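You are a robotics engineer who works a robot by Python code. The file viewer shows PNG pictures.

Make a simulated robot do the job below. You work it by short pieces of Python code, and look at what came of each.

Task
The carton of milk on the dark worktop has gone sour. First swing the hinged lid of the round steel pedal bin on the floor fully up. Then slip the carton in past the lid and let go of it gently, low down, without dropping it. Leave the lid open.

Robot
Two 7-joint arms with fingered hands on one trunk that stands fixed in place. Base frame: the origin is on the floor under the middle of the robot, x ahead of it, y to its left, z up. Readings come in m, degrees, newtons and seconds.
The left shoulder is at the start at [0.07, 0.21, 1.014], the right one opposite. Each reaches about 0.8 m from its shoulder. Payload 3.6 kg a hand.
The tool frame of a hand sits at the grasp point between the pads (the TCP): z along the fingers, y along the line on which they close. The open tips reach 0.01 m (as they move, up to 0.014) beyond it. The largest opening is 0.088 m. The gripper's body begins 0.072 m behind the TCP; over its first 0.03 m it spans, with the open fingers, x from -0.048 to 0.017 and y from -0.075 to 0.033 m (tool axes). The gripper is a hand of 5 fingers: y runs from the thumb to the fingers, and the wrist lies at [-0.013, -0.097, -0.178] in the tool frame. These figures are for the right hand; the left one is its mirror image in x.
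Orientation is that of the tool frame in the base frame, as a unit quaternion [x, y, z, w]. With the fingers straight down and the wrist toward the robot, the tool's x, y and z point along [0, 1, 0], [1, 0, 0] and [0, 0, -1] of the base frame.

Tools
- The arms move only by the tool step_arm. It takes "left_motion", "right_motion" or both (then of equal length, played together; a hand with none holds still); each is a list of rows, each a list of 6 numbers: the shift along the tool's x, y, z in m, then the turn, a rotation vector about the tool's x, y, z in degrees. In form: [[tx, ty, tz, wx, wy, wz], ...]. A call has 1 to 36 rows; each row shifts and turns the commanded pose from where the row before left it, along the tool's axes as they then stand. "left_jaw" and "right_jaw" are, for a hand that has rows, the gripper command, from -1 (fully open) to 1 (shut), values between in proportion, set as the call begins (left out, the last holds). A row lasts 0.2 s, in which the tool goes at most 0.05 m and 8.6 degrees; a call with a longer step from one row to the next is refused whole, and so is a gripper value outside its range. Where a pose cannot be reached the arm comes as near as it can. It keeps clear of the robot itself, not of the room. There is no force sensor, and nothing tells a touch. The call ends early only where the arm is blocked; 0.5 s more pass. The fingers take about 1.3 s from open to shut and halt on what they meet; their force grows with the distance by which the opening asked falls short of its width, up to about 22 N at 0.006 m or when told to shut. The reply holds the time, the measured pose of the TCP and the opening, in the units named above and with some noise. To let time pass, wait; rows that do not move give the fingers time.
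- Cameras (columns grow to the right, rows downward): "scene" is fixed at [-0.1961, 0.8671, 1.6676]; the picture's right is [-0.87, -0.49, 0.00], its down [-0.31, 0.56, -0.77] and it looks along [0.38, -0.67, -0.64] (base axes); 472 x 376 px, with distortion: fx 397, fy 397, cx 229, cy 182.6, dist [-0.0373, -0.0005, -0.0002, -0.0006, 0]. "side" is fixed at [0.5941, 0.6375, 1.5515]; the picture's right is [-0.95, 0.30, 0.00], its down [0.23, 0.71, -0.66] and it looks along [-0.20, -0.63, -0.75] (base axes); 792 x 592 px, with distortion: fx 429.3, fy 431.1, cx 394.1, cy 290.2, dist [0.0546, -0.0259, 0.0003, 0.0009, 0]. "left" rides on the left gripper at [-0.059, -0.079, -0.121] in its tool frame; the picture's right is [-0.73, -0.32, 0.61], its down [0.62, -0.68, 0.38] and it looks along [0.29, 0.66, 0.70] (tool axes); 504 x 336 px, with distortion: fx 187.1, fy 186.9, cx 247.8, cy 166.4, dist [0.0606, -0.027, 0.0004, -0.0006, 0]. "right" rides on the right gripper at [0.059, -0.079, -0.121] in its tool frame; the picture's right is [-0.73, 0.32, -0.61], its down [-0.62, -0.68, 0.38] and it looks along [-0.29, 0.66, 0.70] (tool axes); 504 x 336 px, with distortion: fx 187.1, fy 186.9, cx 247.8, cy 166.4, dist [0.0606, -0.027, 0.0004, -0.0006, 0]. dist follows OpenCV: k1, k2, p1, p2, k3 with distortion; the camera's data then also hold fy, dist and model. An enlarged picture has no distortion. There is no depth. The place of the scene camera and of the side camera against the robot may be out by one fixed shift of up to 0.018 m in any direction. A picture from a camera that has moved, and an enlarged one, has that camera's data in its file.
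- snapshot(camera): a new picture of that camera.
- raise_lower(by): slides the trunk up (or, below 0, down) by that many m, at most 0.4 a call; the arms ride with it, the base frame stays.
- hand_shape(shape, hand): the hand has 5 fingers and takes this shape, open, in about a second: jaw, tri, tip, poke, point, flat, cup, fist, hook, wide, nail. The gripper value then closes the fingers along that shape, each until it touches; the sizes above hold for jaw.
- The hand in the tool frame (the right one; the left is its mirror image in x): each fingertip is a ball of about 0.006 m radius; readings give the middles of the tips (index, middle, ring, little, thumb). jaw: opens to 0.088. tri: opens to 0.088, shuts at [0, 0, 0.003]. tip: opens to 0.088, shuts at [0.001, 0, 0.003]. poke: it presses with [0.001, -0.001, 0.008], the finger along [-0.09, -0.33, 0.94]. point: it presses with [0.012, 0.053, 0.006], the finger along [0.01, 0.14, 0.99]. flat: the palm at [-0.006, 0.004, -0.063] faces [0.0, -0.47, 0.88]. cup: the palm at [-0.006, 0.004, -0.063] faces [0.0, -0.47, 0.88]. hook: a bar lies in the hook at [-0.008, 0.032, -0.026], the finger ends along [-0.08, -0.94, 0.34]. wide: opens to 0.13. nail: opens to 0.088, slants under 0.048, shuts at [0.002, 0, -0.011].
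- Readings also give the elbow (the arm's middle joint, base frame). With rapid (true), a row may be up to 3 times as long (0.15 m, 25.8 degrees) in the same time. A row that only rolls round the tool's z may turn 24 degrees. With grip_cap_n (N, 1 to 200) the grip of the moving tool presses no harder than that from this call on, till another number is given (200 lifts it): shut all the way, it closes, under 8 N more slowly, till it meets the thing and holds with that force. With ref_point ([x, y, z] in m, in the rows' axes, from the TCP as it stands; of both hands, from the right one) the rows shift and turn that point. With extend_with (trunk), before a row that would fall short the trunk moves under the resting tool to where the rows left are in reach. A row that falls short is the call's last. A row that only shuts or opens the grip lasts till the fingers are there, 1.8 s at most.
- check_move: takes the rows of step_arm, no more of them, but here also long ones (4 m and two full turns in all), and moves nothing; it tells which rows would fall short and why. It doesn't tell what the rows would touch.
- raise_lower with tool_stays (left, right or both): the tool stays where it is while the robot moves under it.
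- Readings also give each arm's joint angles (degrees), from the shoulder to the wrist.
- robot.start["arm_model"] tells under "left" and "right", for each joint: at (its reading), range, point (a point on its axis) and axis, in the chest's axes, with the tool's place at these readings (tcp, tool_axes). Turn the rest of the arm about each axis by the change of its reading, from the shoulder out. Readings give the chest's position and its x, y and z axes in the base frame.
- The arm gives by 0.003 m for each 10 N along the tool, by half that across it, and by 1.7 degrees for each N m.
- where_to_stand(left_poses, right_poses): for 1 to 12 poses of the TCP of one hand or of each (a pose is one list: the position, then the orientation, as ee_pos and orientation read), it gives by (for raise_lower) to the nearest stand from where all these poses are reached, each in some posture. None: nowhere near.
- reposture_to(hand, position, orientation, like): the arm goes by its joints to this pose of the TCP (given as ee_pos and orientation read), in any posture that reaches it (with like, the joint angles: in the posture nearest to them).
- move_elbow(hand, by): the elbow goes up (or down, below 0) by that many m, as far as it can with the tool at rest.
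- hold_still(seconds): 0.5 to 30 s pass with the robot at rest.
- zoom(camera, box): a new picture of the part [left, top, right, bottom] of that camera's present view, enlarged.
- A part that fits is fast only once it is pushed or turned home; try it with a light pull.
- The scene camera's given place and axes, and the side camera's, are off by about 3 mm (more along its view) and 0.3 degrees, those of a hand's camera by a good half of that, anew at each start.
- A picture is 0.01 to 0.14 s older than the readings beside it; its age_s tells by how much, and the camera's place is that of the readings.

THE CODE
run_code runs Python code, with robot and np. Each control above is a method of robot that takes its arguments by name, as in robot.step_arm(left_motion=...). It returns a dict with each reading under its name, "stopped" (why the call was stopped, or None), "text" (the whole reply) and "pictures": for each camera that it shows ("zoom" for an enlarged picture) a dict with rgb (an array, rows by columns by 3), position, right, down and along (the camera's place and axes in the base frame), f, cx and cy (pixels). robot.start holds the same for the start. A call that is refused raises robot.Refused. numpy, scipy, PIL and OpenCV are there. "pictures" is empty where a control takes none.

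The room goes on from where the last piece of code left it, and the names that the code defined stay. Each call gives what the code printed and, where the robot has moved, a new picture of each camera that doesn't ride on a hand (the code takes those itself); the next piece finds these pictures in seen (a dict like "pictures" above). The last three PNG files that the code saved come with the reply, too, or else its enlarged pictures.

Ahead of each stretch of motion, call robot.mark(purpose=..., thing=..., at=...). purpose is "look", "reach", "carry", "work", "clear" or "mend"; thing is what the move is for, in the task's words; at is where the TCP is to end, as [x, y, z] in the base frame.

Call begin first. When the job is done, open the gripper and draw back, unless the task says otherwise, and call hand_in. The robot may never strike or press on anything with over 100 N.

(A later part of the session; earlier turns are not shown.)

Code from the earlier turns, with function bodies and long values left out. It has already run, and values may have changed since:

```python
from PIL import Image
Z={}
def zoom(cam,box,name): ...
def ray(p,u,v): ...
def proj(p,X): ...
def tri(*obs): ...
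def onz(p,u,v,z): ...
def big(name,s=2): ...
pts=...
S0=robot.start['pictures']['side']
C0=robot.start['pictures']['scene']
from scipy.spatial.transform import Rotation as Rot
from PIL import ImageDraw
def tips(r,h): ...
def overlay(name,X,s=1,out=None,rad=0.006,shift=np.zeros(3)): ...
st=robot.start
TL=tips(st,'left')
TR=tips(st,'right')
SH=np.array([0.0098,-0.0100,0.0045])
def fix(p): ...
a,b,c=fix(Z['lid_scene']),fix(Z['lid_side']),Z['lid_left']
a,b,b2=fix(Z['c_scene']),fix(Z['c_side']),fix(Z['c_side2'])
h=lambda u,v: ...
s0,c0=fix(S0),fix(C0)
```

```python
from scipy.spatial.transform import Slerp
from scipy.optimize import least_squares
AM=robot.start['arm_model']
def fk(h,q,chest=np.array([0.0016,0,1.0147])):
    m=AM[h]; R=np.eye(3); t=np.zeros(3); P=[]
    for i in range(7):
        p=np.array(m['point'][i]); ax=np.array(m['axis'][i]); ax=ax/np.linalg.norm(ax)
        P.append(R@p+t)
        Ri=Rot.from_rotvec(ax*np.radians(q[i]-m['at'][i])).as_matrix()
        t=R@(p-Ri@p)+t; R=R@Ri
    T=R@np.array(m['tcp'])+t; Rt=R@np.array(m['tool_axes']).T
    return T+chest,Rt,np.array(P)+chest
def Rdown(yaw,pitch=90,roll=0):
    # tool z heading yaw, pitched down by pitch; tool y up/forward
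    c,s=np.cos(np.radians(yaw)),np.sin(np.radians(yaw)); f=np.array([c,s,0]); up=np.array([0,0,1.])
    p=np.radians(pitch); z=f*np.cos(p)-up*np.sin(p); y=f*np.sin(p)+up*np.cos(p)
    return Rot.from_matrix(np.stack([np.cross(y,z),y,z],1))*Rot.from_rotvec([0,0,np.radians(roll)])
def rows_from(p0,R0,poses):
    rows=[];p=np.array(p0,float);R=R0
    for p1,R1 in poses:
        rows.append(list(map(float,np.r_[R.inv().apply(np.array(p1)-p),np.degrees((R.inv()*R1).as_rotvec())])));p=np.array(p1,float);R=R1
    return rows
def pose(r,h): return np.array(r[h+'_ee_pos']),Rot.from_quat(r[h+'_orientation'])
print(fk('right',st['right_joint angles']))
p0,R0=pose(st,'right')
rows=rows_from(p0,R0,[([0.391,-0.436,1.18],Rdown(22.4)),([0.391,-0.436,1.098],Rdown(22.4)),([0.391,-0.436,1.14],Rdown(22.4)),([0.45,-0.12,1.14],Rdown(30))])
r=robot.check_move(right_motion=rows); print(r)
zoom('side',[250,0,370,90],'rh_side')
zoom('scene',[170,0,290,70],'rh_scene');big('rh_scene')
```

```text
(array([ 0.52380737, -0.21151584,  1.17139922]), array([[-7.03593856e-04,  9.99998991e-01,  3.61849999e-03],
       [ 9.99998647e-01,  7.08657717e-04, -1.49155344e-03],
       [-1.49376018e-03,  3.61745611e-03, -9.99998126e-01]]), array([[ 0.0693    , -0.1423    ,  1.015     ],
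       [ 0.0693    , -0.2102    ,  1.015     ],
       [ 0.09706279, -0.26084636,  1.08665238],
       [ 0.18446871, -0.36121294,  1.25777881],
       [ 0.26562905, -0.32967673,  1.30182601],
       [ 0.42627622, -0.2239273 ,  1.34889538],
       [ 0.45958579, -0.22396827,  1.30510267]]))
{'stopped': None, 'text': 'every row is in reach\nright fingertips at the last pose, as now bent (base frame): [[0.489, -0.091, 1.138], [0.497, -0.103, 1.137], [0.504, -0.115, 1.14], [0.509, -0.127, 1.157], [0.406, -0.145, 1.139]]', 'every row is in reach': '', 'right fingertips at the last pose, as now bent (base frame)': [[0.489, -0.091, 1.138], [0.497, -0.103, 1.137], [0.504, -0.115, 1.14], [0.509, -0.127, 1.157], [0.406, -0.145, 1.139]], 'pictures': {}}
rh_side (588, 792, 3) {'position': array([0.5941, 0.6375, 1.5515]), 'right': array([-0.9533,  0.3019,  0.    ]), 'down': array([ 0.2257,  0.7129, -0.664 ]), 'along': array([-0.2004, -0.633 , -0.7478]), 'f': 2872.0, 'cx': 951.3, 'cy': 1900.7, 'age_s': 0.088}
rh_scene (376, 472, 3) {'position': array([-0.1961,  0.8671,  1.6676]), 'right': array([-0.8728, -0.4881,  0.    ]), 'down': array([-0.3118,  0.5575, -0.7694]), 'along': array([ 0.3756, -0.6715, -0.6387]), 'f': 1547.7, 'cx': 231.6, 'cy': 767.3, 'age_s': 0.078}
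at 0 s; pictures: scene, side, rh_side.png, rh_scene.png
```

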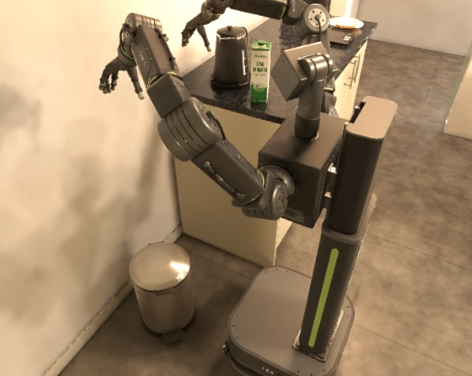

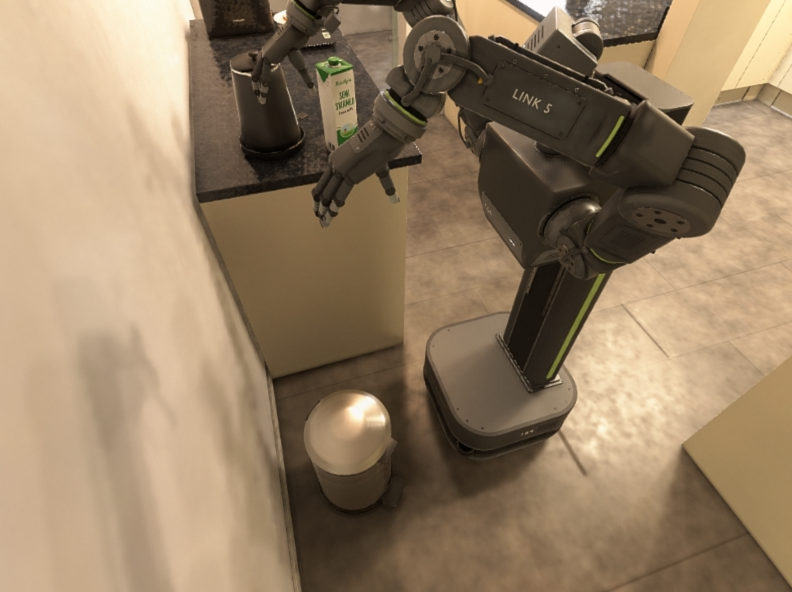

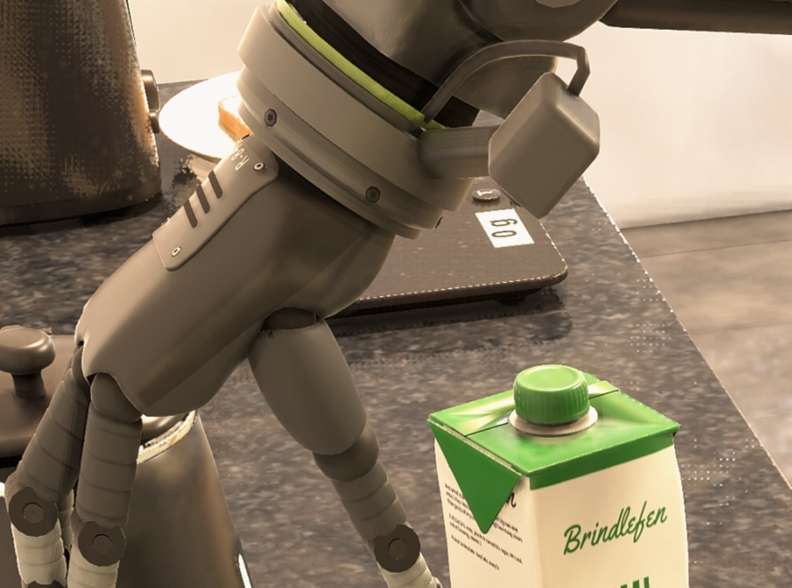

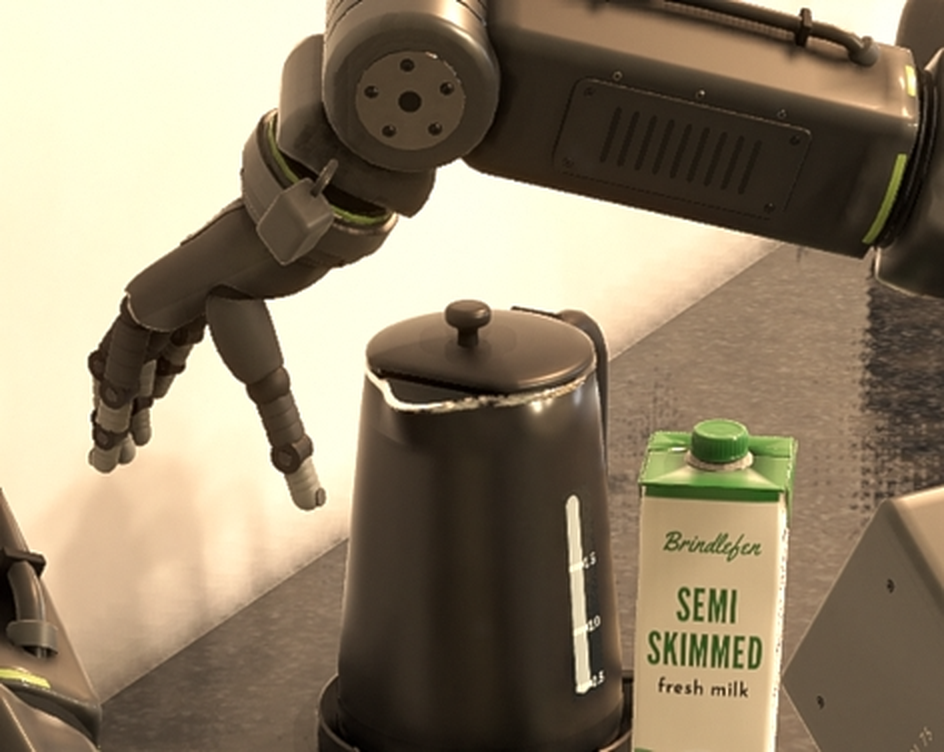

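```python
pR,RR=pose(st,'right')
a,b=fix(Z['fr_scene']),fix(Z['fr_side'])
for k,s,t in [('th tip',(613,470),(680,364)),('th ip',(582,388),(646,286)),('th ball',(535,250),(570,150)),('th base',(465,85),(490,10)),('i dip',(222,350),(186,386)),('i pip',(238,262),(204,280)),('i mcp',(275,105),(222,60))]:
    X,e=tri((a,*h(*s)),(b,*t)); print(k,RR.inv().apply(X-pR).round(3),e)
a,b=fix(Z['rh_scene']),fix(Z['rh_side'])
for k,s,t in [('cam',(295,222),(545,145)),('wrist',(412,85),(545,-60))]:
    X,e=tri((a,*h(*s)),(b,*t)); print(k,RR.inv().apply(X-pR).round(3),e)
def ik_all(hd,p,R,cz,n=40,seed=0):
    rng=np.random.default_rng(seed); lim=np.array(AM[hd]['range']); out=[]
    ch=np.array([0.003,0,cz])
    def f(q):
        T,Rt,P=fk(hd,q,ch); return np.r_[(T-p)*10,Rot.from_matrix(Rt@R.as_matrix().T).as_rotvec()]
    for i in range(n):
        q0=np.clip(np.array(AM[hd]['at'])+rng.normal(0,50,7),lim[:,0]+1,lim[:,1]-1)
        s=least_squares(f,q0,bounds=(lim[:,0],lim[:,1]),max_nfev=80)
        if s.cost<1e-6: out.append((s.x,fk(hd,s.x,ch)[2][3]))
    out.sort(key=lambda o:o[1][2]); return out
def show(o,k=6):
    if not o: print('  none'); return
    for i in np.unique(np.linspace(0,len(o)-1,k).astype(int)): print('  ',o[i][0].round(0),o[i][1].round(3))
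for nm,p,R,cz in [('grasp',[0.391,-0.436,1.098],Rdown(22.4),1.0147),('wait',[0.42,-0.10,0.66],Rdown(30),0.68),('wait2',[0.45,-0.12,0.80],Rdown(30),0.68),('over',[0.57,0.115,0.61],Rdown(35),0.68),('in',[0.57,0.115,0.23],Rdown(35),0.68)]:
    print(nm);show(ik_all('right',np.array(p),R,cz,20))
```

```text
th tip [ 0.002 -0.05   0.   ] [0.0006, 0.0006]
th ip [ 0.005 -0.045 -0.017] [0.0003, 0.0003]
th ball [ 0.005 -0.035 -0.044] [0.0, 0.0]
th base [ 0.012 -0.023 -0.075] [0.0025, 0.0025]
i dip [ 0.009  0.044 -0.011] [0.0008, 0.0008]
i pip [ 0.011  0.037 -0.032] [0.0003, 0.0003]
i mcp [ 0.01   0.025 -0.067] [0.0016, 0.0016]
cam [ 0.065 -0.089 -0.133] [0.0011, 0.0011]
wrist [ 0.004 -0.104 -0.165] [0.003, 0.003]
grasp
   [ 23. 112.   6.  95. 124. -81. -13.] [ 0.051 -0.495  1.132]
   [ 23. 112.   6.  95. 124. -81. -13.] [ 0.051 -0.494  1.133]
   [ 24. 114.   4.  95. 126. -79. -14.] [ 0.047 -0.491  1.141]
   [ 24. 120.  -3.  95. 133. -74. -19.] [ 0.035 -0.476  1.166]
   [ 17. 143. -20.  95. 163. -61. -41.] [ 0.026 -0.404  1.25 ]
   [ 17. 143. -20.  95. 164. -61. -41.] [ 0.027 -0.402  1.252]
wait
   [108.  51. -76. 127.  88. -80.  50.] [ 0.273 -0.431  0.754]
   [-63. 128.  94. 127.  91. -75.  50.] [ 0.26  -0.433  0.778]
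   [-28. 135.  53. 127. 104. -49.  46.] [ 0.196 -0.409  0.88 ]
   [-14. 147.  36. 127. 118. -34.  37.] [ 0.157 -0.365  0.933]
wait2
   [-24. 139.  61. 101. 125. -66.  24.] [ 0.184 -0.391  0.903]
   [-23. 140.  59. 101. 126. -66.  23.] [ 0.181 -0.389  0.906]
   [-14. 145.  46. 101. 136. -58.  16.] [ 0.153 -0.368  0.932]
   [-12. 147.  43. 101. 139. -57.  14.] [ 0.147 -0.362  0.938]
   [-12. 147.  43. 101. 139. -57.  14.] [ 0.147 -0.361  0.938]
over
   [102.   6. -87.  75.  78. -67.  38.] [ 0.372 -0.212  0.745]
in
   [ 49.  -5. -70.  49.  31. -43.  23.] [ 0.305 -0.156  0.488]
   [ 55.  -4. -84.  49.  39. -39.  31.] [ 0.321 -0.162  0.507]
at 0 s; pictures: none, as the robot has not moved
```

```python
a,b,c=fix(Z['lid_scene']),fix(Z['lid_side']),Z['lid_left']
ps=[(91,325),(370,56),(611,285),(335,562),(135,462),(240,88),(540,133),(480,519),(200,523)]
pc=[h(*x) for x in [(90,385),(500,71),(802,315),(340,643),(135,520),(185,185),(700,125),(720,515)]]
pl=[h(*x) for x in [(236,258),(415,92),(712,325),(540,498),(300,400),(290,132),(640,183),(665,445)]]
for z in (0.35,0.355,0.36,0.365):
    o=[]
    for cam,P in((b,ps),(a,pc),(c,pl)):
        X=np.array([onz(cam,u,v,z)[:2] for u,v in P])
        s=least_squares(lambda x:np.linalg.norm(X-x[:2],axis=1)-x[2],[.55,.1,.12]); o.append((s.x.round(4),np.abs(s.fun).max().round(4)))
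    print(z,o)
print('left cabinet corner',onz(s0,683,446,0.9),onz(s0,683,446,0.0))
print('base',onz(s0,427,345,0.2),onz(s0,470,435,0.2),onz(c0,232,330,0.2))
HG=np.array([0.637,0.022,0.354]); U=np.array([-0.70,0.714,0]);U/=np.linalg.norm(U);UP=np.array([0,0,1.])
rr=lambda t:U*np.cos(np.radians(t))+UP*np.sin(np.radians(t))
nn=lambda t:-U*np.sin(np.radians(t))+UP*np.cos(np.radians(t))
for th,phi,yaw in [(0,20,-35),(0,25,-40),(45,50,-40),(105,80,-45)]:
    p=HG+0.25*rr(th)+0.012*nn(th); print(th,phi,yaw,p.round(3)); show(ik_all('left',p,Rdown(yaw,phi),0.835,14),4)
```

```text
0.35 [(array([0.5534, 0.1035, 0.1257]), np.float64(0.0028)), (array([0.5553, 0.1035, 0.1269]), np.float64(0.0021)), (array([0.5597, 0.1107, 0.1264]), np.float64(0.0029))]
0.355 [(array([0.5535, 0.1057, 0.1252]), np.float64(0.0028)), (array([0.5524, 0.1064, 0.1264]), np.float64(0.002)), (array([0.559 , 0.1108, 0.1258]), np.float64(0.0029))]
0.36 [(array([0.5536, 0.1081, 0.1246]), np.float64(0.0028)), (array([0.5495, 0.1094, 0.1259]), np.float64(0.002)), (array([0.5582, 0.1109, 0.1251]), np.float64(0.0029))]
0.365 [(array([0.5537, 0.1103, 0.1241]), np.float64(0.0028)), (array([0.5466, 0.1123, 0.1254]), np.float64(0.002)), (array([0.5574, 0.111 , 0.1244]), np.float64(0.0029))]
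left cabinet corner [0.0922 0.5268 0.9   ] [-0.5923  0.359   0.    ]
base [ 0.1882 -0.1933  0.2   ] [0.178  0.1715 0.2   ] [0.1931 0.139  0.2   ]
0 20 -35 [0.462 0.201 0.366]
   [  -0.   19.  -12.   52.  164.  -67. -149.] [0.1   0.302 0.543]
   [  0.  20. -15.  52. -12.  67.  30.] [0.101 0.308 0.545]
   [  8.  32. -49.  52.  23.  68.  14.] [0.13  0.353 0.569]
   [  9.  32. -52.  52.  26.  69.  13.] [0.134 0.356 0.571]
0 25 -40 [0.462 0.201 0.366]
   [  3.  30. -31.  56.  -0.  61.  28.] [0.111 0.349 0.563]
   [  7.  34. -43.  56.  13.  62.  21.] [0.124 0.364 0.574]
   [  8.  34. -46.  56.  15.  62.  20.] [0.127 0.366 0.576]
   [  8.  35. -46.  56.  16.  62.  20.] [0.127 0.367 0.576]
45 50 -40 [0.519 0.142 0.539]
   [ 12.  50. -35. 111.  57. -13. -10.] [0.14  0.435 0.636]
105 80 -45 [ 0.69  -0.032  0.592]
   [ 60.  -1. -35.  51.  45. -59. -19.] [0.348 0.188 0.704]
   [ 71.   8. -66.  51.  69. -47.  -9.] [0.365 0.226 0.745]
   [ 73.   9. -71.  51.  73. -45.  -8.] [0.367 0.229 0.754]
   [ 82.  10. -91.  51.  90. -36.  -6.] [0.375 0.235 0.79 ]
at 0 s; pictures: none, as the robot has not moved
```

```python
def resample(p0,R0,way,vmax=0.045,wmax=7.5,ease=True,n=None):
    # smooth path through waypoints [(p,R)], rows within limits
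    from scipy.interpolate import PchipInterpolator, CubicSpline
    P=np.array([p0]+[w[0] for w in way],float); Rs=Rot.concatenate([R0]+[w[1] for w in way])
    d=np.maximum(np.linalg.norm(np.diff(P,axis=0),axis=1)/vmax,np.degrees((Rs[:-1].inv()*Rs[1:]).magnitude())/wmax)
    s=np.r_[0,np.cumsum(np.maximum(d,1e-3))]
    fp=PchipInterpolator(s,P); fr=Slerp(s,Rs)
    N=n or int(np.ceil(s[-1]))
    while True:
        w=np.ones(N)
        if ease and N>=5: w[0]=w[-1]=0.4; w[1]=w[-2]=0.75
        t=np.clip(np.cumsum(w)/w.sum()*s[-1],0,s[-1])
        poses=[(fp(x),fr(x)) for x in t]; rows=np.array(rows_from(p0,R0,poses))
        if np.linalg.norm(rows[:,:3],axis=1).max()<=min(0.0495,vmax*1.1) and np.linalg.norm(rows[:,3:],axis=1).max()<=min(8.5,wmax*1.13): break
        N+=1
    return rows.tolist(),poses
CB=np.array([0.555,0.108,0.0])
OP=0.046
def tcp_for_thumb(T,R,op=OP): return np.array(T)-R.apply([0,-(op/2+0.006),0.005])
DZ=0.18
Rpre=Rdown(-40,20)
Tpre=CB+U*0.19+UP*0.338
ppre=tcp_for_thumb(Tpre,Rpre)
pL,RL=pose(st,'left')
way=[(np.array([0.47,0.29,0.92]),Rdown(-15,62)),(ppre+UP*DZ,Rpre)]
rowsA,posesA=resample(pL,RL,way)
print(len(rowsA),ppre)
print(robot.check_move(left_motion=rowsA)['text'])
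arc=[]
for th,phi in [(0,20),(15,28),(30,36),(45,45),(60,54),(75,64),(90,74),(105,84)]:
    R=Rdown(-40-5*th/105,phi); arc.append((tcp_for_thumb(HG+0.245*rr(th)-0.01*nn(th),R)+UP*DZ,R))
rowsB=rows_from(*posesA[-1],arc)
print(robot.check_move(left_motion=rowsA+rowsB)['text'])
l0=Z['left0']; print('far cabinet',onz(l0,241,273,0),onz(l0,210,293,0))
```

```text
16 [0.42598528 0.24031841 0.36696119]
every row is in reach
left fingertips at the last pose, as now bent (base frame): [[0.437, 0.224, 0.592], [0.447, 0.234, 0.593], [0.454, 0.246, 0.594], [0.451, 0.267, 0.597], [0.414, 0.25, 0.5]]
every row is in reach
left fingertips at the last pose, as now bent (base frame): [[0.726, -0.075, 0.785], [0.737, -0.066, 0.784], [0.746, -0.056, 0.787], [0.753, -0.044, 0.803], [0.66, -0.002, 0.775]]
far cabinet [ 0.8297  1.1049 -0.    ] [0.8328 1.4583 0.    ]
at 0 s; pictures: scene, side
```

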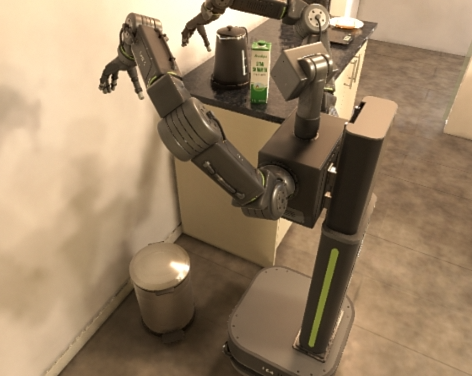

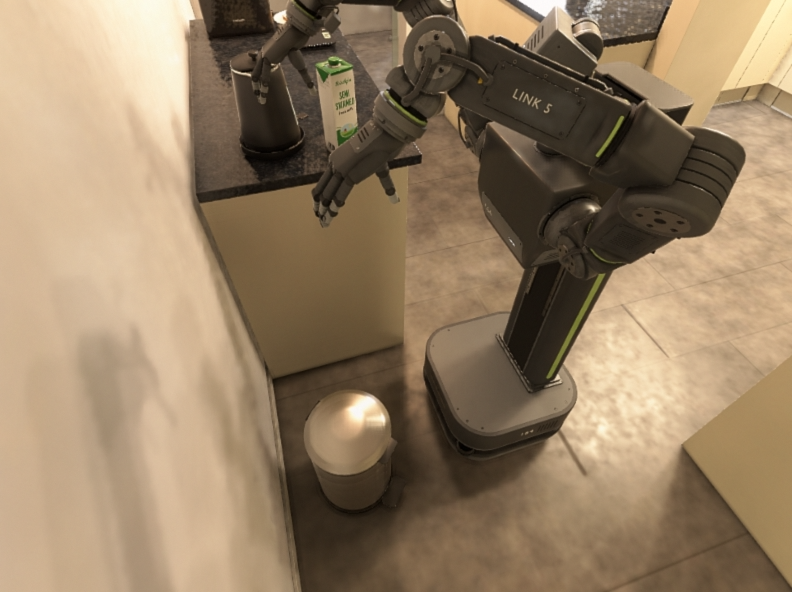

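```python
def brief(r,hs=('left','right')):
    print('stopped',r['stopped'],'t',r.get('time_s'),'chest',r.get('chest position'))
    for hd in hs:
        R=Rot.from_quat(r[hd+'_orientation']); z=R.apply([0,0,1]); y=R.apply([0,1,0])
        print(hd,r[hd+'_ee_pos'],'z',z.round(3),'y',y.round(3),'w',r[hd+'_width'],'q',r[hd+'_joint angles'],'el',r[hd+'_elbow'])
def snap(c,name,s=2):
    p=robot.snapshot(camera=c)['pictures'][c]; Z[name]=p; big(name,s); return p
jaw=lambda o:float(1-2*o/0.088)
robot.mark(purpose='reach',thing='lid of the pedal bin',at=[float(x) for x in ppre+UP*DZ])
r=robot.step_arm(left_motion=rowsA,left_jaw=jaw(OP)); brief(r); print(r['text'][:300])
snap('left','left1')
```

```text
stopped None t 4.0 chest [0.0011, 0.0004, 1.0145]
left [0.4247, 0.2399, 0.5447] z [ 0.718 -0.607 -0.341] y [ 0.262 -0.218  0.94 ] w 0.0457 q [3.7, 35.0, -41.6, 50.5, 13.7, 74.6, 22.0] el [0.1122, 0.3709, 0.7539]
right [0.5272, -0.2111, 1.1681] z [-0.003  0.    -1.   ] y [ 1.     0.    -0.003] w 0.0876 q [-21.4, 146.6, 47.4, 82.0, 120.5, -72.5, 33.9] el [0.1851, -0.3592, 1.2548]
time_s: 4.0
left_ee_pos: [0.4247, 0.2399, 0.5447]
left_orientation: [0.742, 0.346, 0.241, 0.521]
left_width: 0.0457
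left_shape: jaw
left_fingertips: [[-0.0047, 0.0289, 0.0042], [0.0093, 0.0298, 0.0026], [0.0226, 0.0293, 0.0], [0.0367, 0.0315, -0.0099], [0.0005, -0.0288, 0.0031]]
left_joint angles: [
at 4 s; pictures: scene, side, left1.png
```

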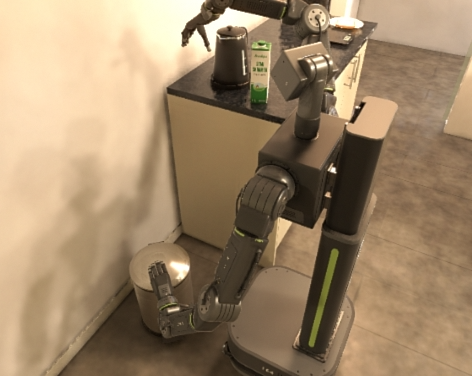

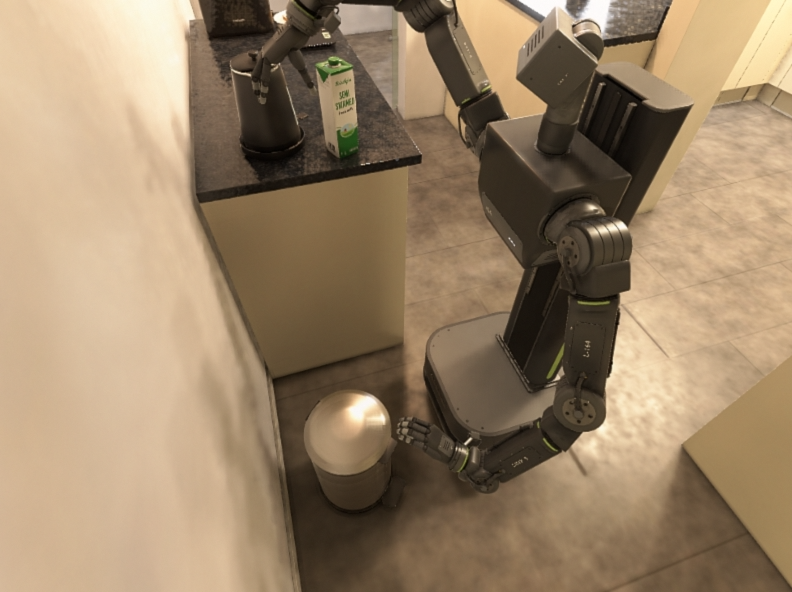

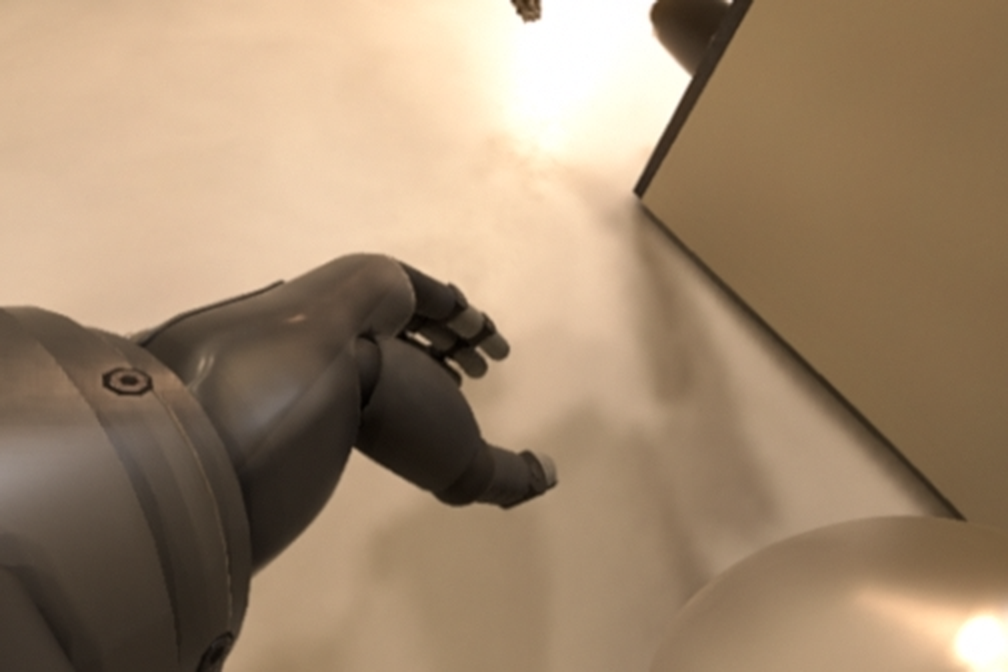

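```python
r1=r
T=tips(r,'left');print(T)
zoom('side',[385,400,485,475],'h_side');overlay('h_side',T,1,shift=SH)
zoom('scene',[135,250,215,345],'h_scene');overlay('h_scene',T,2,shift=SH)
_,_,P=fk('right',r['right_joint angles'],np.array([0.001,0,1.0145-DZ]))
cor=np.array([0.19,-0.35,0.9])
for i,j in((1,3),(2,3),(3,5)):
    print(min(np.linalg.norm(P[i]+(P[j]-P[i])*t-cor) for t in np.linspace(0,1,50)), min(np.linalg.norm(P[i]+(P[j]-P[i])*t-np.array([0.38,-0.42,1.1])) for t in np.linspace(0,1,50)))
print(P.round(3))
zoom('side',[400,0,560,180],'ra_side')
```

```text
[[0.43227174 0.22747174 0.57045164]
 [0.44037929 0.2389527  0.57180263]
 [0.44695013 0.25080941 0.5721803 ]
 [0.44950117 0.2671181  0.57758201]
 [0.41969201 0.24466708 0.51656648]]
h_side (588, 792, 3) {'position': array([0.5941, 0.6375, 1.5515]), 'right': array([-0.9533,  0.3019,  0.    ]), 'down': array([ 0.2257,  0.7129, -0.664 ]), 'along': array([-0.2004, -0.633 , -0.7478]), 'f': 3420.3, 'cx': 72.6, 'cy': -865.6, 'age_s': 0.082}
h_scene (376, 472, 3) {'position': array([-0.1961,  0.8671,  1.6676]), 'right': array([-0.8728, -0.4881,  0.    ]), 'down': array([-0.3118,  0.5575, -0.7694]), 'along': array([ 0.3756, -0.6715, -0.6387]), 'f': 1551.2, 'cx': 448.4, 'cy': -263.8, 'age_s': 0.072}
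0.105785311053994 0.20559482074505758
0.10601087751879841 0.20559482074505758
0.17782312464733965 0.14912799009236136
[[ 0.069 -0.142  0.835]
 [ 0.069 -0.21   0.835]
 [ 0.097 -0.261  0.906]
 [ 0.184 -0.361  1.077]
 [ 0.266 -0.33   1.122]
 [ 0.426 -0.225  1.169]
 [ 0.46  -0.225  1.125]]
ra_side (588, 792, 3) {'position': array([0.5941, 0.6375, 1.5515]), 'right': array([-0.9533,  0.3019,  0.    ]), 'down': array([ 0.2257,  0.7129, -0.664 ]), 'along': array([-0.2004, -0.633 , -0.7478]), 'f': 1440.2, 'cx': 111.3, 'cy': 951.9, 'age_s': 0.082}
at 4 s; pictures: h_side.png, h_scene.png, ra_side.png
```

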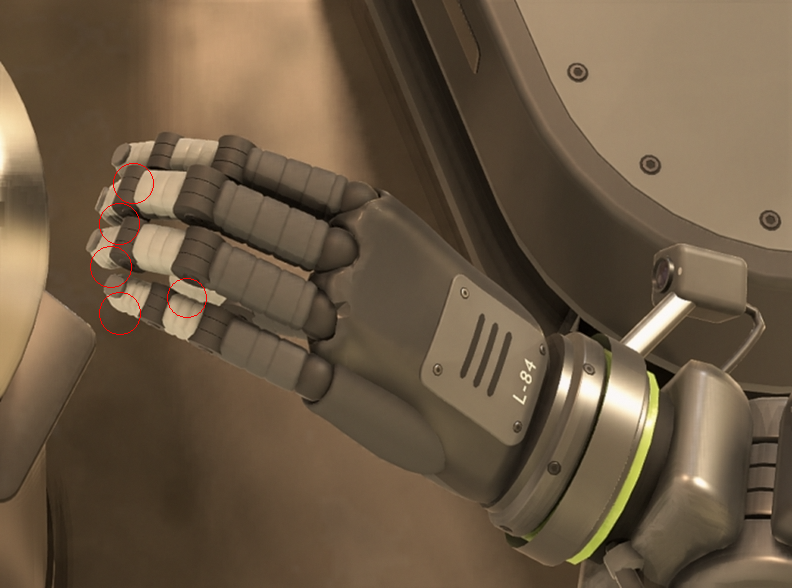

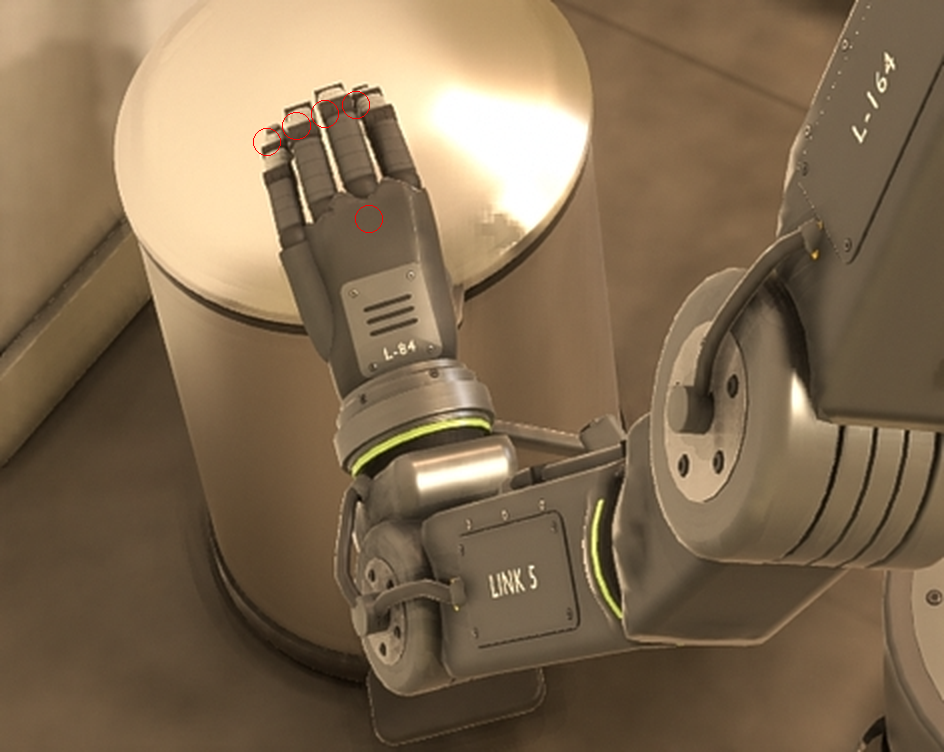

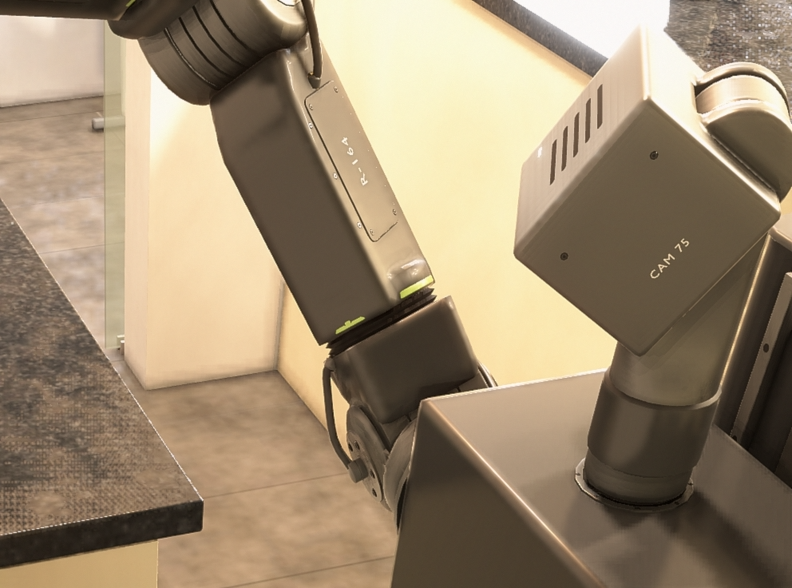

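```python
robot.mark(purpose='reach',thing='lid of the pedal bin',at=[float(x) for x in ppre])
r=robot.raise_lower(by=-DZ); brief(r); r2=r
T=tips(r,'left');print(T)
snap('left','left2')
zoom('left',[220,150,400,300],'l2z');big('l2z')
zoom('side',[365,410,435,475],'h_side');overlay('h_side',T,1,shift=SH)
```

```text
stopped None t 6.9 chest [0.0012, -0.0011, 0.8347]
left [0.4252, 0.2391, 0.3649] z [ 0.722 -0.603 -0.339] y [ 0.261 -0.216  0.941] w 0.0457 q [4.0, 35.1, -42.2, 50.3, 14.2, 74.7, 21.8] el [0.1107, 0.3694, 0.5716]
right [0.5276, -0.2112, 0.9882] z [-0.003  0.    -1.   ] y [ 1.     0.    -0.003] w 0.0876 q [-21.5, 146.7, 47.4, 82.0, 120.5, -72.5, 33.9] el [0.1855, -0.3602, 1.0792]
[[0.43276258 0.22670758 0.3906716 ]
 [0.44081786 0.23822317 0.39204044]
 [0.4473372  0.25010781 0.39243221]
 [0.44980572 0.26642796 0.39783768]
 [0.42023952 0.2438419  0.33675381]]
l2z (332, 504, 3) {'position': array([0.2792, 0.2824, 0.3319]), 'right': array([-0.1131, -0.8537, -0.5083]), 'down': array([ 0.4985,  0.3938, -0.7722]), 'along': array([ 0.8594, -0.3408,  0.381 ]), 'f': 422.3, 'cx': 115.8, 'cy': 37.0, 'age_s': 0.046}
h_side (588, 792, 3) {'position': array([0.5941, 0.6375, 1.5515]), 'right': array([-0.9533,  0.3019,  0.    ]), 'down': array([ 0.2257,  0.7129, -0.664 ]), 'along': array([-0.2004, -0.633 , -0.7478]), 'f': 3964.3, 'cx': 341.8, 'cy': -1096.3, 'age_s': 0.071}
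at 7 s; pictures: scene, side, left2.png, l2z.png, h_side.png
```

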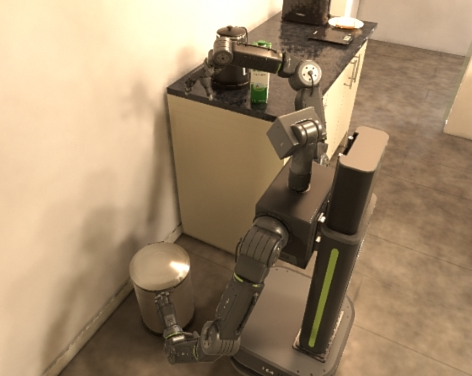

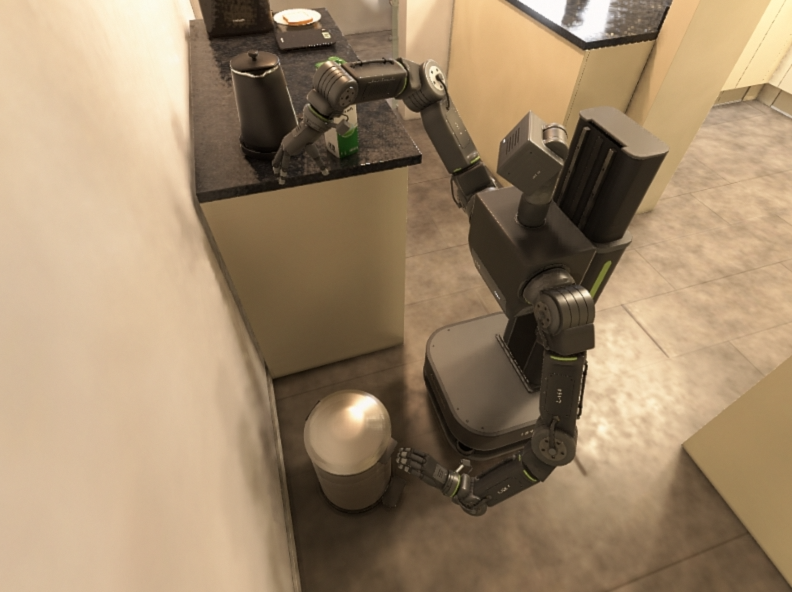

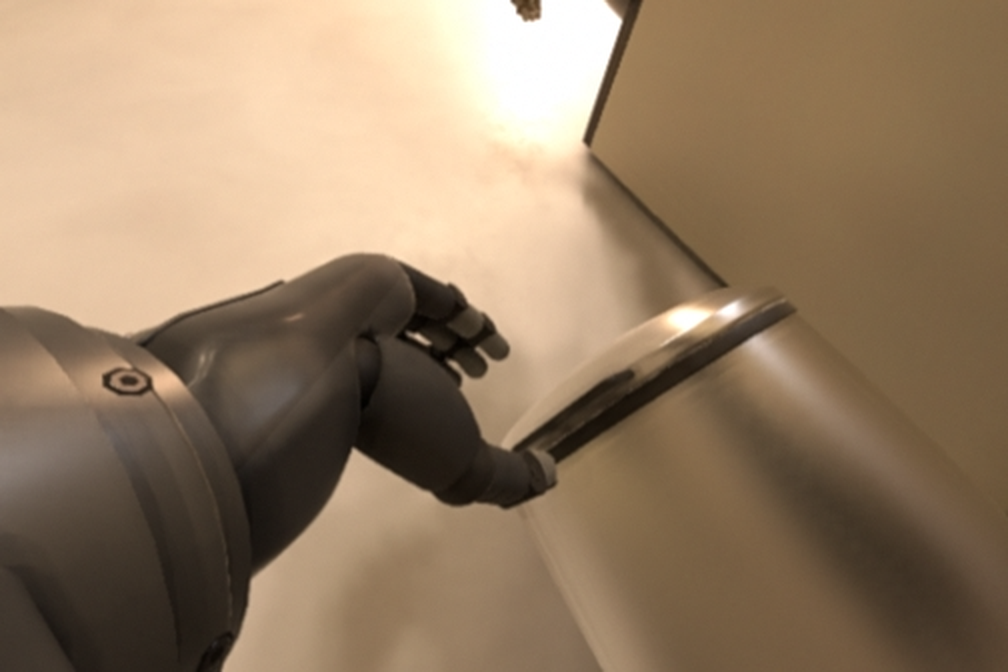

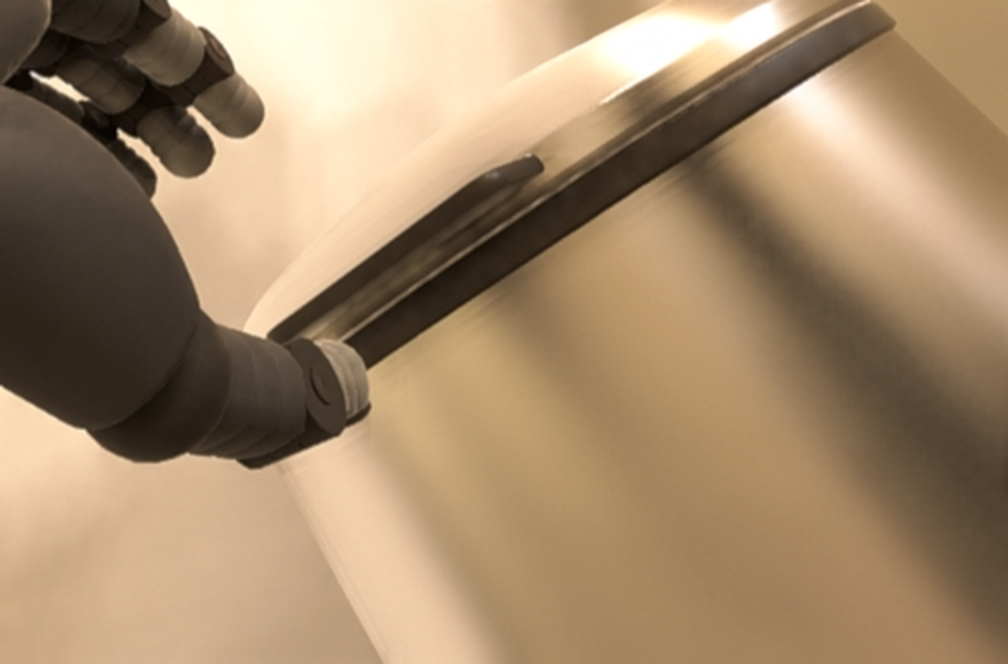

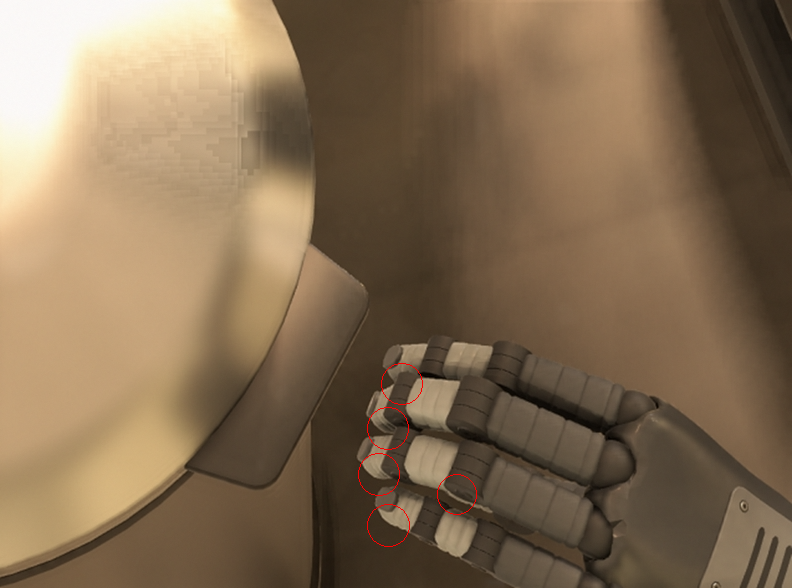

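```python
c,d=Z['lid_left'],Z['l2z']
def fix2(p,e): 
    q=fix(p); q['position']=q['position']+e; return q
es=0.006*np.array(S0['down'])
b=fix2(Z['lid_side'],es)
for k,s_,l_,d_ in [('rootR',(610,336),(504,495),(536,155)),('outR',(646,370),(492,531),(484,174)),('outL',(578,494),(357,490),(268,335))]:
    print(k,tri((c,*h(*l_)),(d,*h(*d_))),tri((b,*s_),(d,*h(*d_))),tri((b,*s_),(c,*h(*l_)),(d,*h(*d_))))
def circ(C,R,z,n=72): 
    t=np.linspace(0,2*np.pi,n,endpoint=False); return np.stack([C[0]+R*np.cos(t),C[1]+R*np.sin(t),np.full(n,z)],1)
X=np.vstack([circ([0.556,0.111],0.125,0.352),circ([0.556,0.111],0.124,0.340)])
overlay('l2z',X,2,out='o1',rad=0.0006)
overlay('left2',np.vstack([X,T]),2,out='o2',rad=0.001)
```

```text
rootR (array([0.4466, 0.1667, 0.3559]), [0.0019, 0.0019]) (array([0.4419, 0.169 , 0.3548]), [0.0011, 0.0011]) (array([0.4446, 0.1683, 0.3552]), [0.0026, 0.0032, 0.002])
outR (array([0.4348, 0.1864, 0.3562]), [0.0005, 0.0005]) (array([0.4306, 0.1897, 0.355 ]), [0.0012, 0.0012]) (array([0.4328, 0.1883, 0.3551]), [0.0029, 0.0027, 0.0013])
outL (array([0.4817, 0.2343, 0.3566]), [0.0031, 0.0031]) (array([0.4779, 0.2341, 0.355 ]), [0.0022, 0.0022]) (array([0.4801, 0.2352, 0.356 ]), [0.0021, 0.0032, 0.0036])
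at 7 s; pictures: o1.png, o2.png
```

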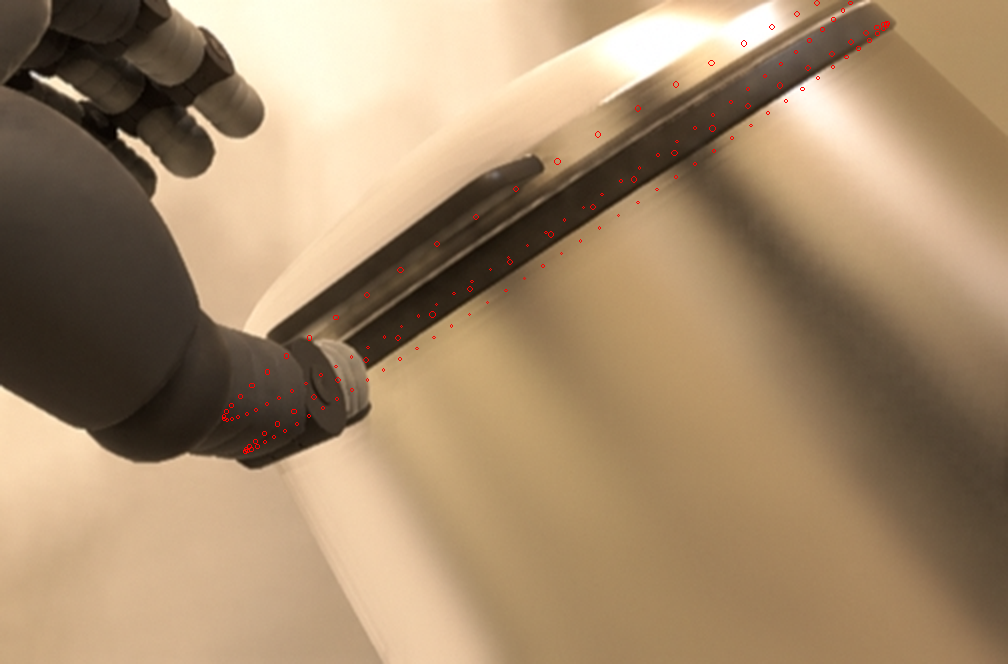

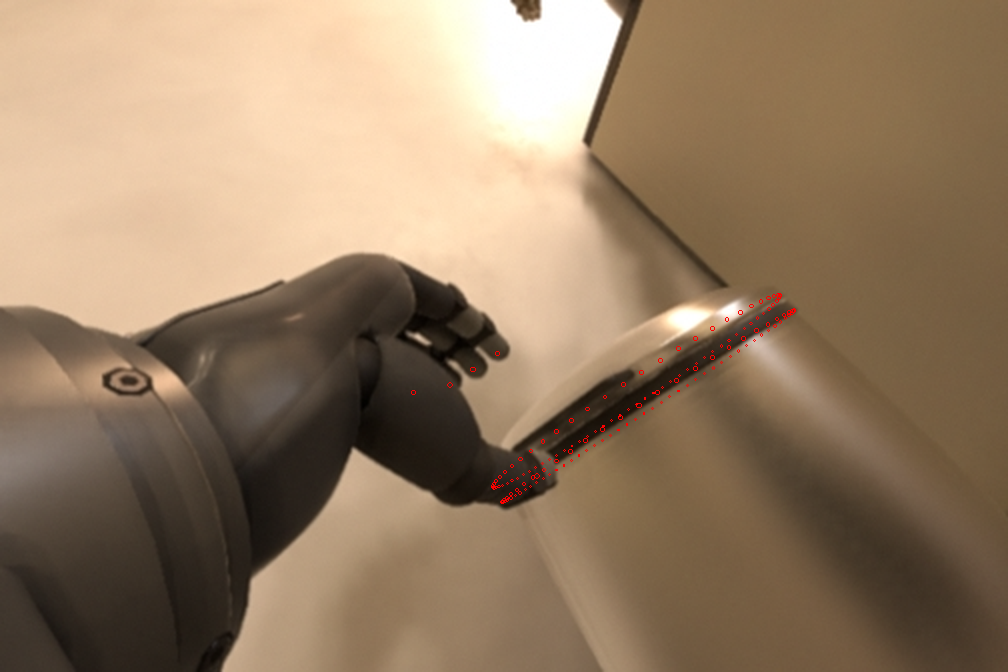

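```python
pL,RL=pose(r2,'left')
def on_tool_x(p,u,v,x,pT,RT):
    o,d=ray(p,u,v); o=RT.inv().apply(o-pT); d=RT.inv().apply(d); return (o+d*(x-o[0])/d[0]).round(4)
zoom('left',[190,120,310,270],'thz');big('thz')
p=Z['left2']
for k,uv,x in [('tip',(538,468),0.0),('ip',(520,480),-0.003),('ball',(468,474),-0.004)]:
    print(k,on_tool_x(p,*h(*uv),x,pL,RL))
pL0,RL0=pose(st,'left');p=Z['left0']
for k,uv,x in [('tip',(562,535),0.0),('ip',(528,505),-0.003),('ball',(468,468),-0.004)]:
    print(k,on_tool_x(p,*h(*uv),x,pL0,RL0))
```

```text
thz (332, 504, 3) {'position': array([0.2792, 0.2824, 0.3319]), 'right': array([-0.1131, -0.8537, -0.5083]), 'down': array([ 0.4985,  0.3938, -0.7722]), 'along': array([ 0.8594, -0.3408,  0.381 ]), 'f': 418.4, 'cx': 247.0, 'cy': 103.3, 'age_s': 0.046}
tip [ 0.     -0.0257  0.0059]
ip [-0.003  -0.0347 -0.0158]
ball [-0.004  -0.0368 -0.0425]
tip [ 0.     -0.0491 -0.0026]
ip [-0.003  -0.0427 -0.0216]
ball [-0.004  -0.0355 -0.0458]
at 7 s; pictures: thz.png
```

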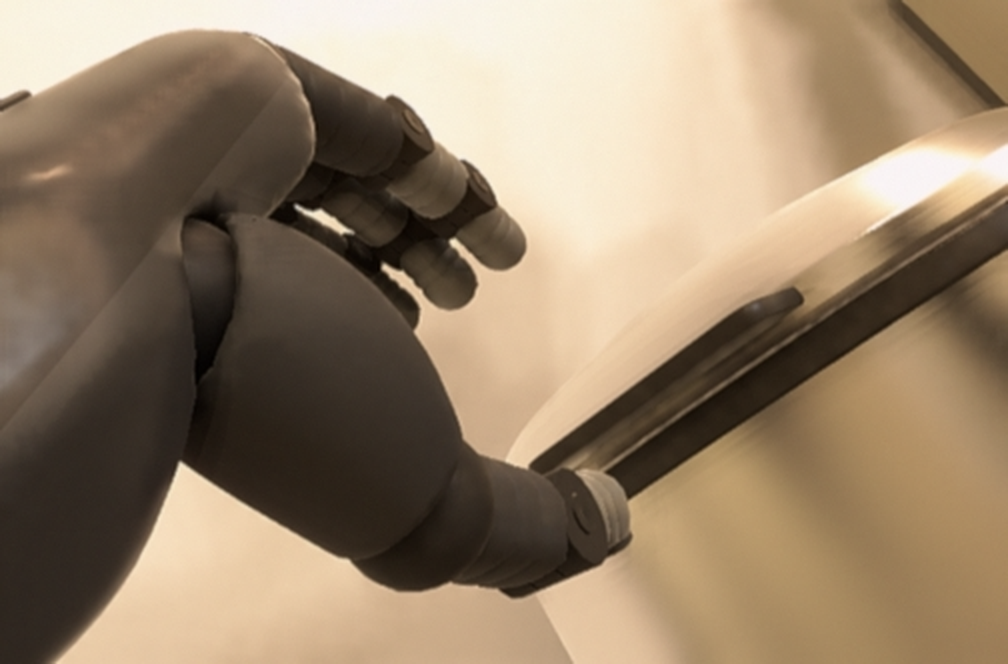

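```python
CB=np.array([0.556,0.111,0.0]); U=np.array([-0.7075,0.7067,0]); U/=np.linalg.norm(U)
HG=CB-0.122*U+UP*0.353
def tcp_for_thumb(T,R,op): return np.array(T)-R.apply([0,-(op/2+0.006),0.003])
OP=0.060
R1=Rdown(-41,22); T1=CB+U*0.1328+UP*0.335; p1=tcp_for_thumb(T1,R1,OP)
pL,RL=pose(r2,'left')
rows,poses=resample(pL,RL,[(p1,R1)],vmax=0.014)
print(len(rows),p1)
robot.mark(purpose='reach',thing='lid of the pedal bin',at=[float(x) for x in p1])
r=robot.step_arm(left_motion=rows,left_jaw=jaw(OP)); brief(r,['left']); r3=r
T=tips(r,'left');print(T,(T[4]-CB)@U)
zoom('left',[190,130,360,280],'l3z');big('l3z')
zoom('side',[360,405,430,470],'h_side')
```

```text
6 [0.47012174 0.197828   0.36950244]
stopped None t 8.5 chest [0.0014, -0.0012, 0.8347]
left [0.469, 0.1983, 0.3681] z [ 0.697 -0.611 -0.376] y [ 0.282 -0.249  0.927] w 0.0608 q [9.8, 31.7, -44.2, 50.7, 11.8, 66.9, 22.8] el [0.1383, 0.3571, 0.5727]
[[0.47768344 0.18291325 0.40017874]
 [0.48720864 0.19384492 0.40086367]
 [0.49405127 0.20673228 0.40137793]
 [0.49587052 0.22308885 0.4076948 ]
 [0.46106395 0.20558516 0.33221789]] 0.13401185099583635
l3z (332, 504, 3) {'position': array([0.3237, 0.2472, 0.341 ]), 'right': array([-0.1487, -0.8362, -0.5279]), 'down': array([ 0.4859,  0.4031, -0.7755]), 'along': array([ 0.8613, -0.3718,  0.3464]), 'f': 419.7, 'cx': 192.6, 'cy': 81.5, 'age_s': 0.027}
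h_side (588, 792, 3) {'position': array([0.5941, 0.6375, 1.5515]), 'right': array([-0.9533,  0.3019,  0.    ]), 'down': array([ 0.2257,  0.7129, -0.664 ]), 'along': array([-0.2004, -0.633 , -0.7478]), 'f': 3964.3, 'cx': 388.1, 'cy': -1050.8, 'age_s': 0.052}
at 9 s; pictures: scene, side, l3z.png, h_side.png
```

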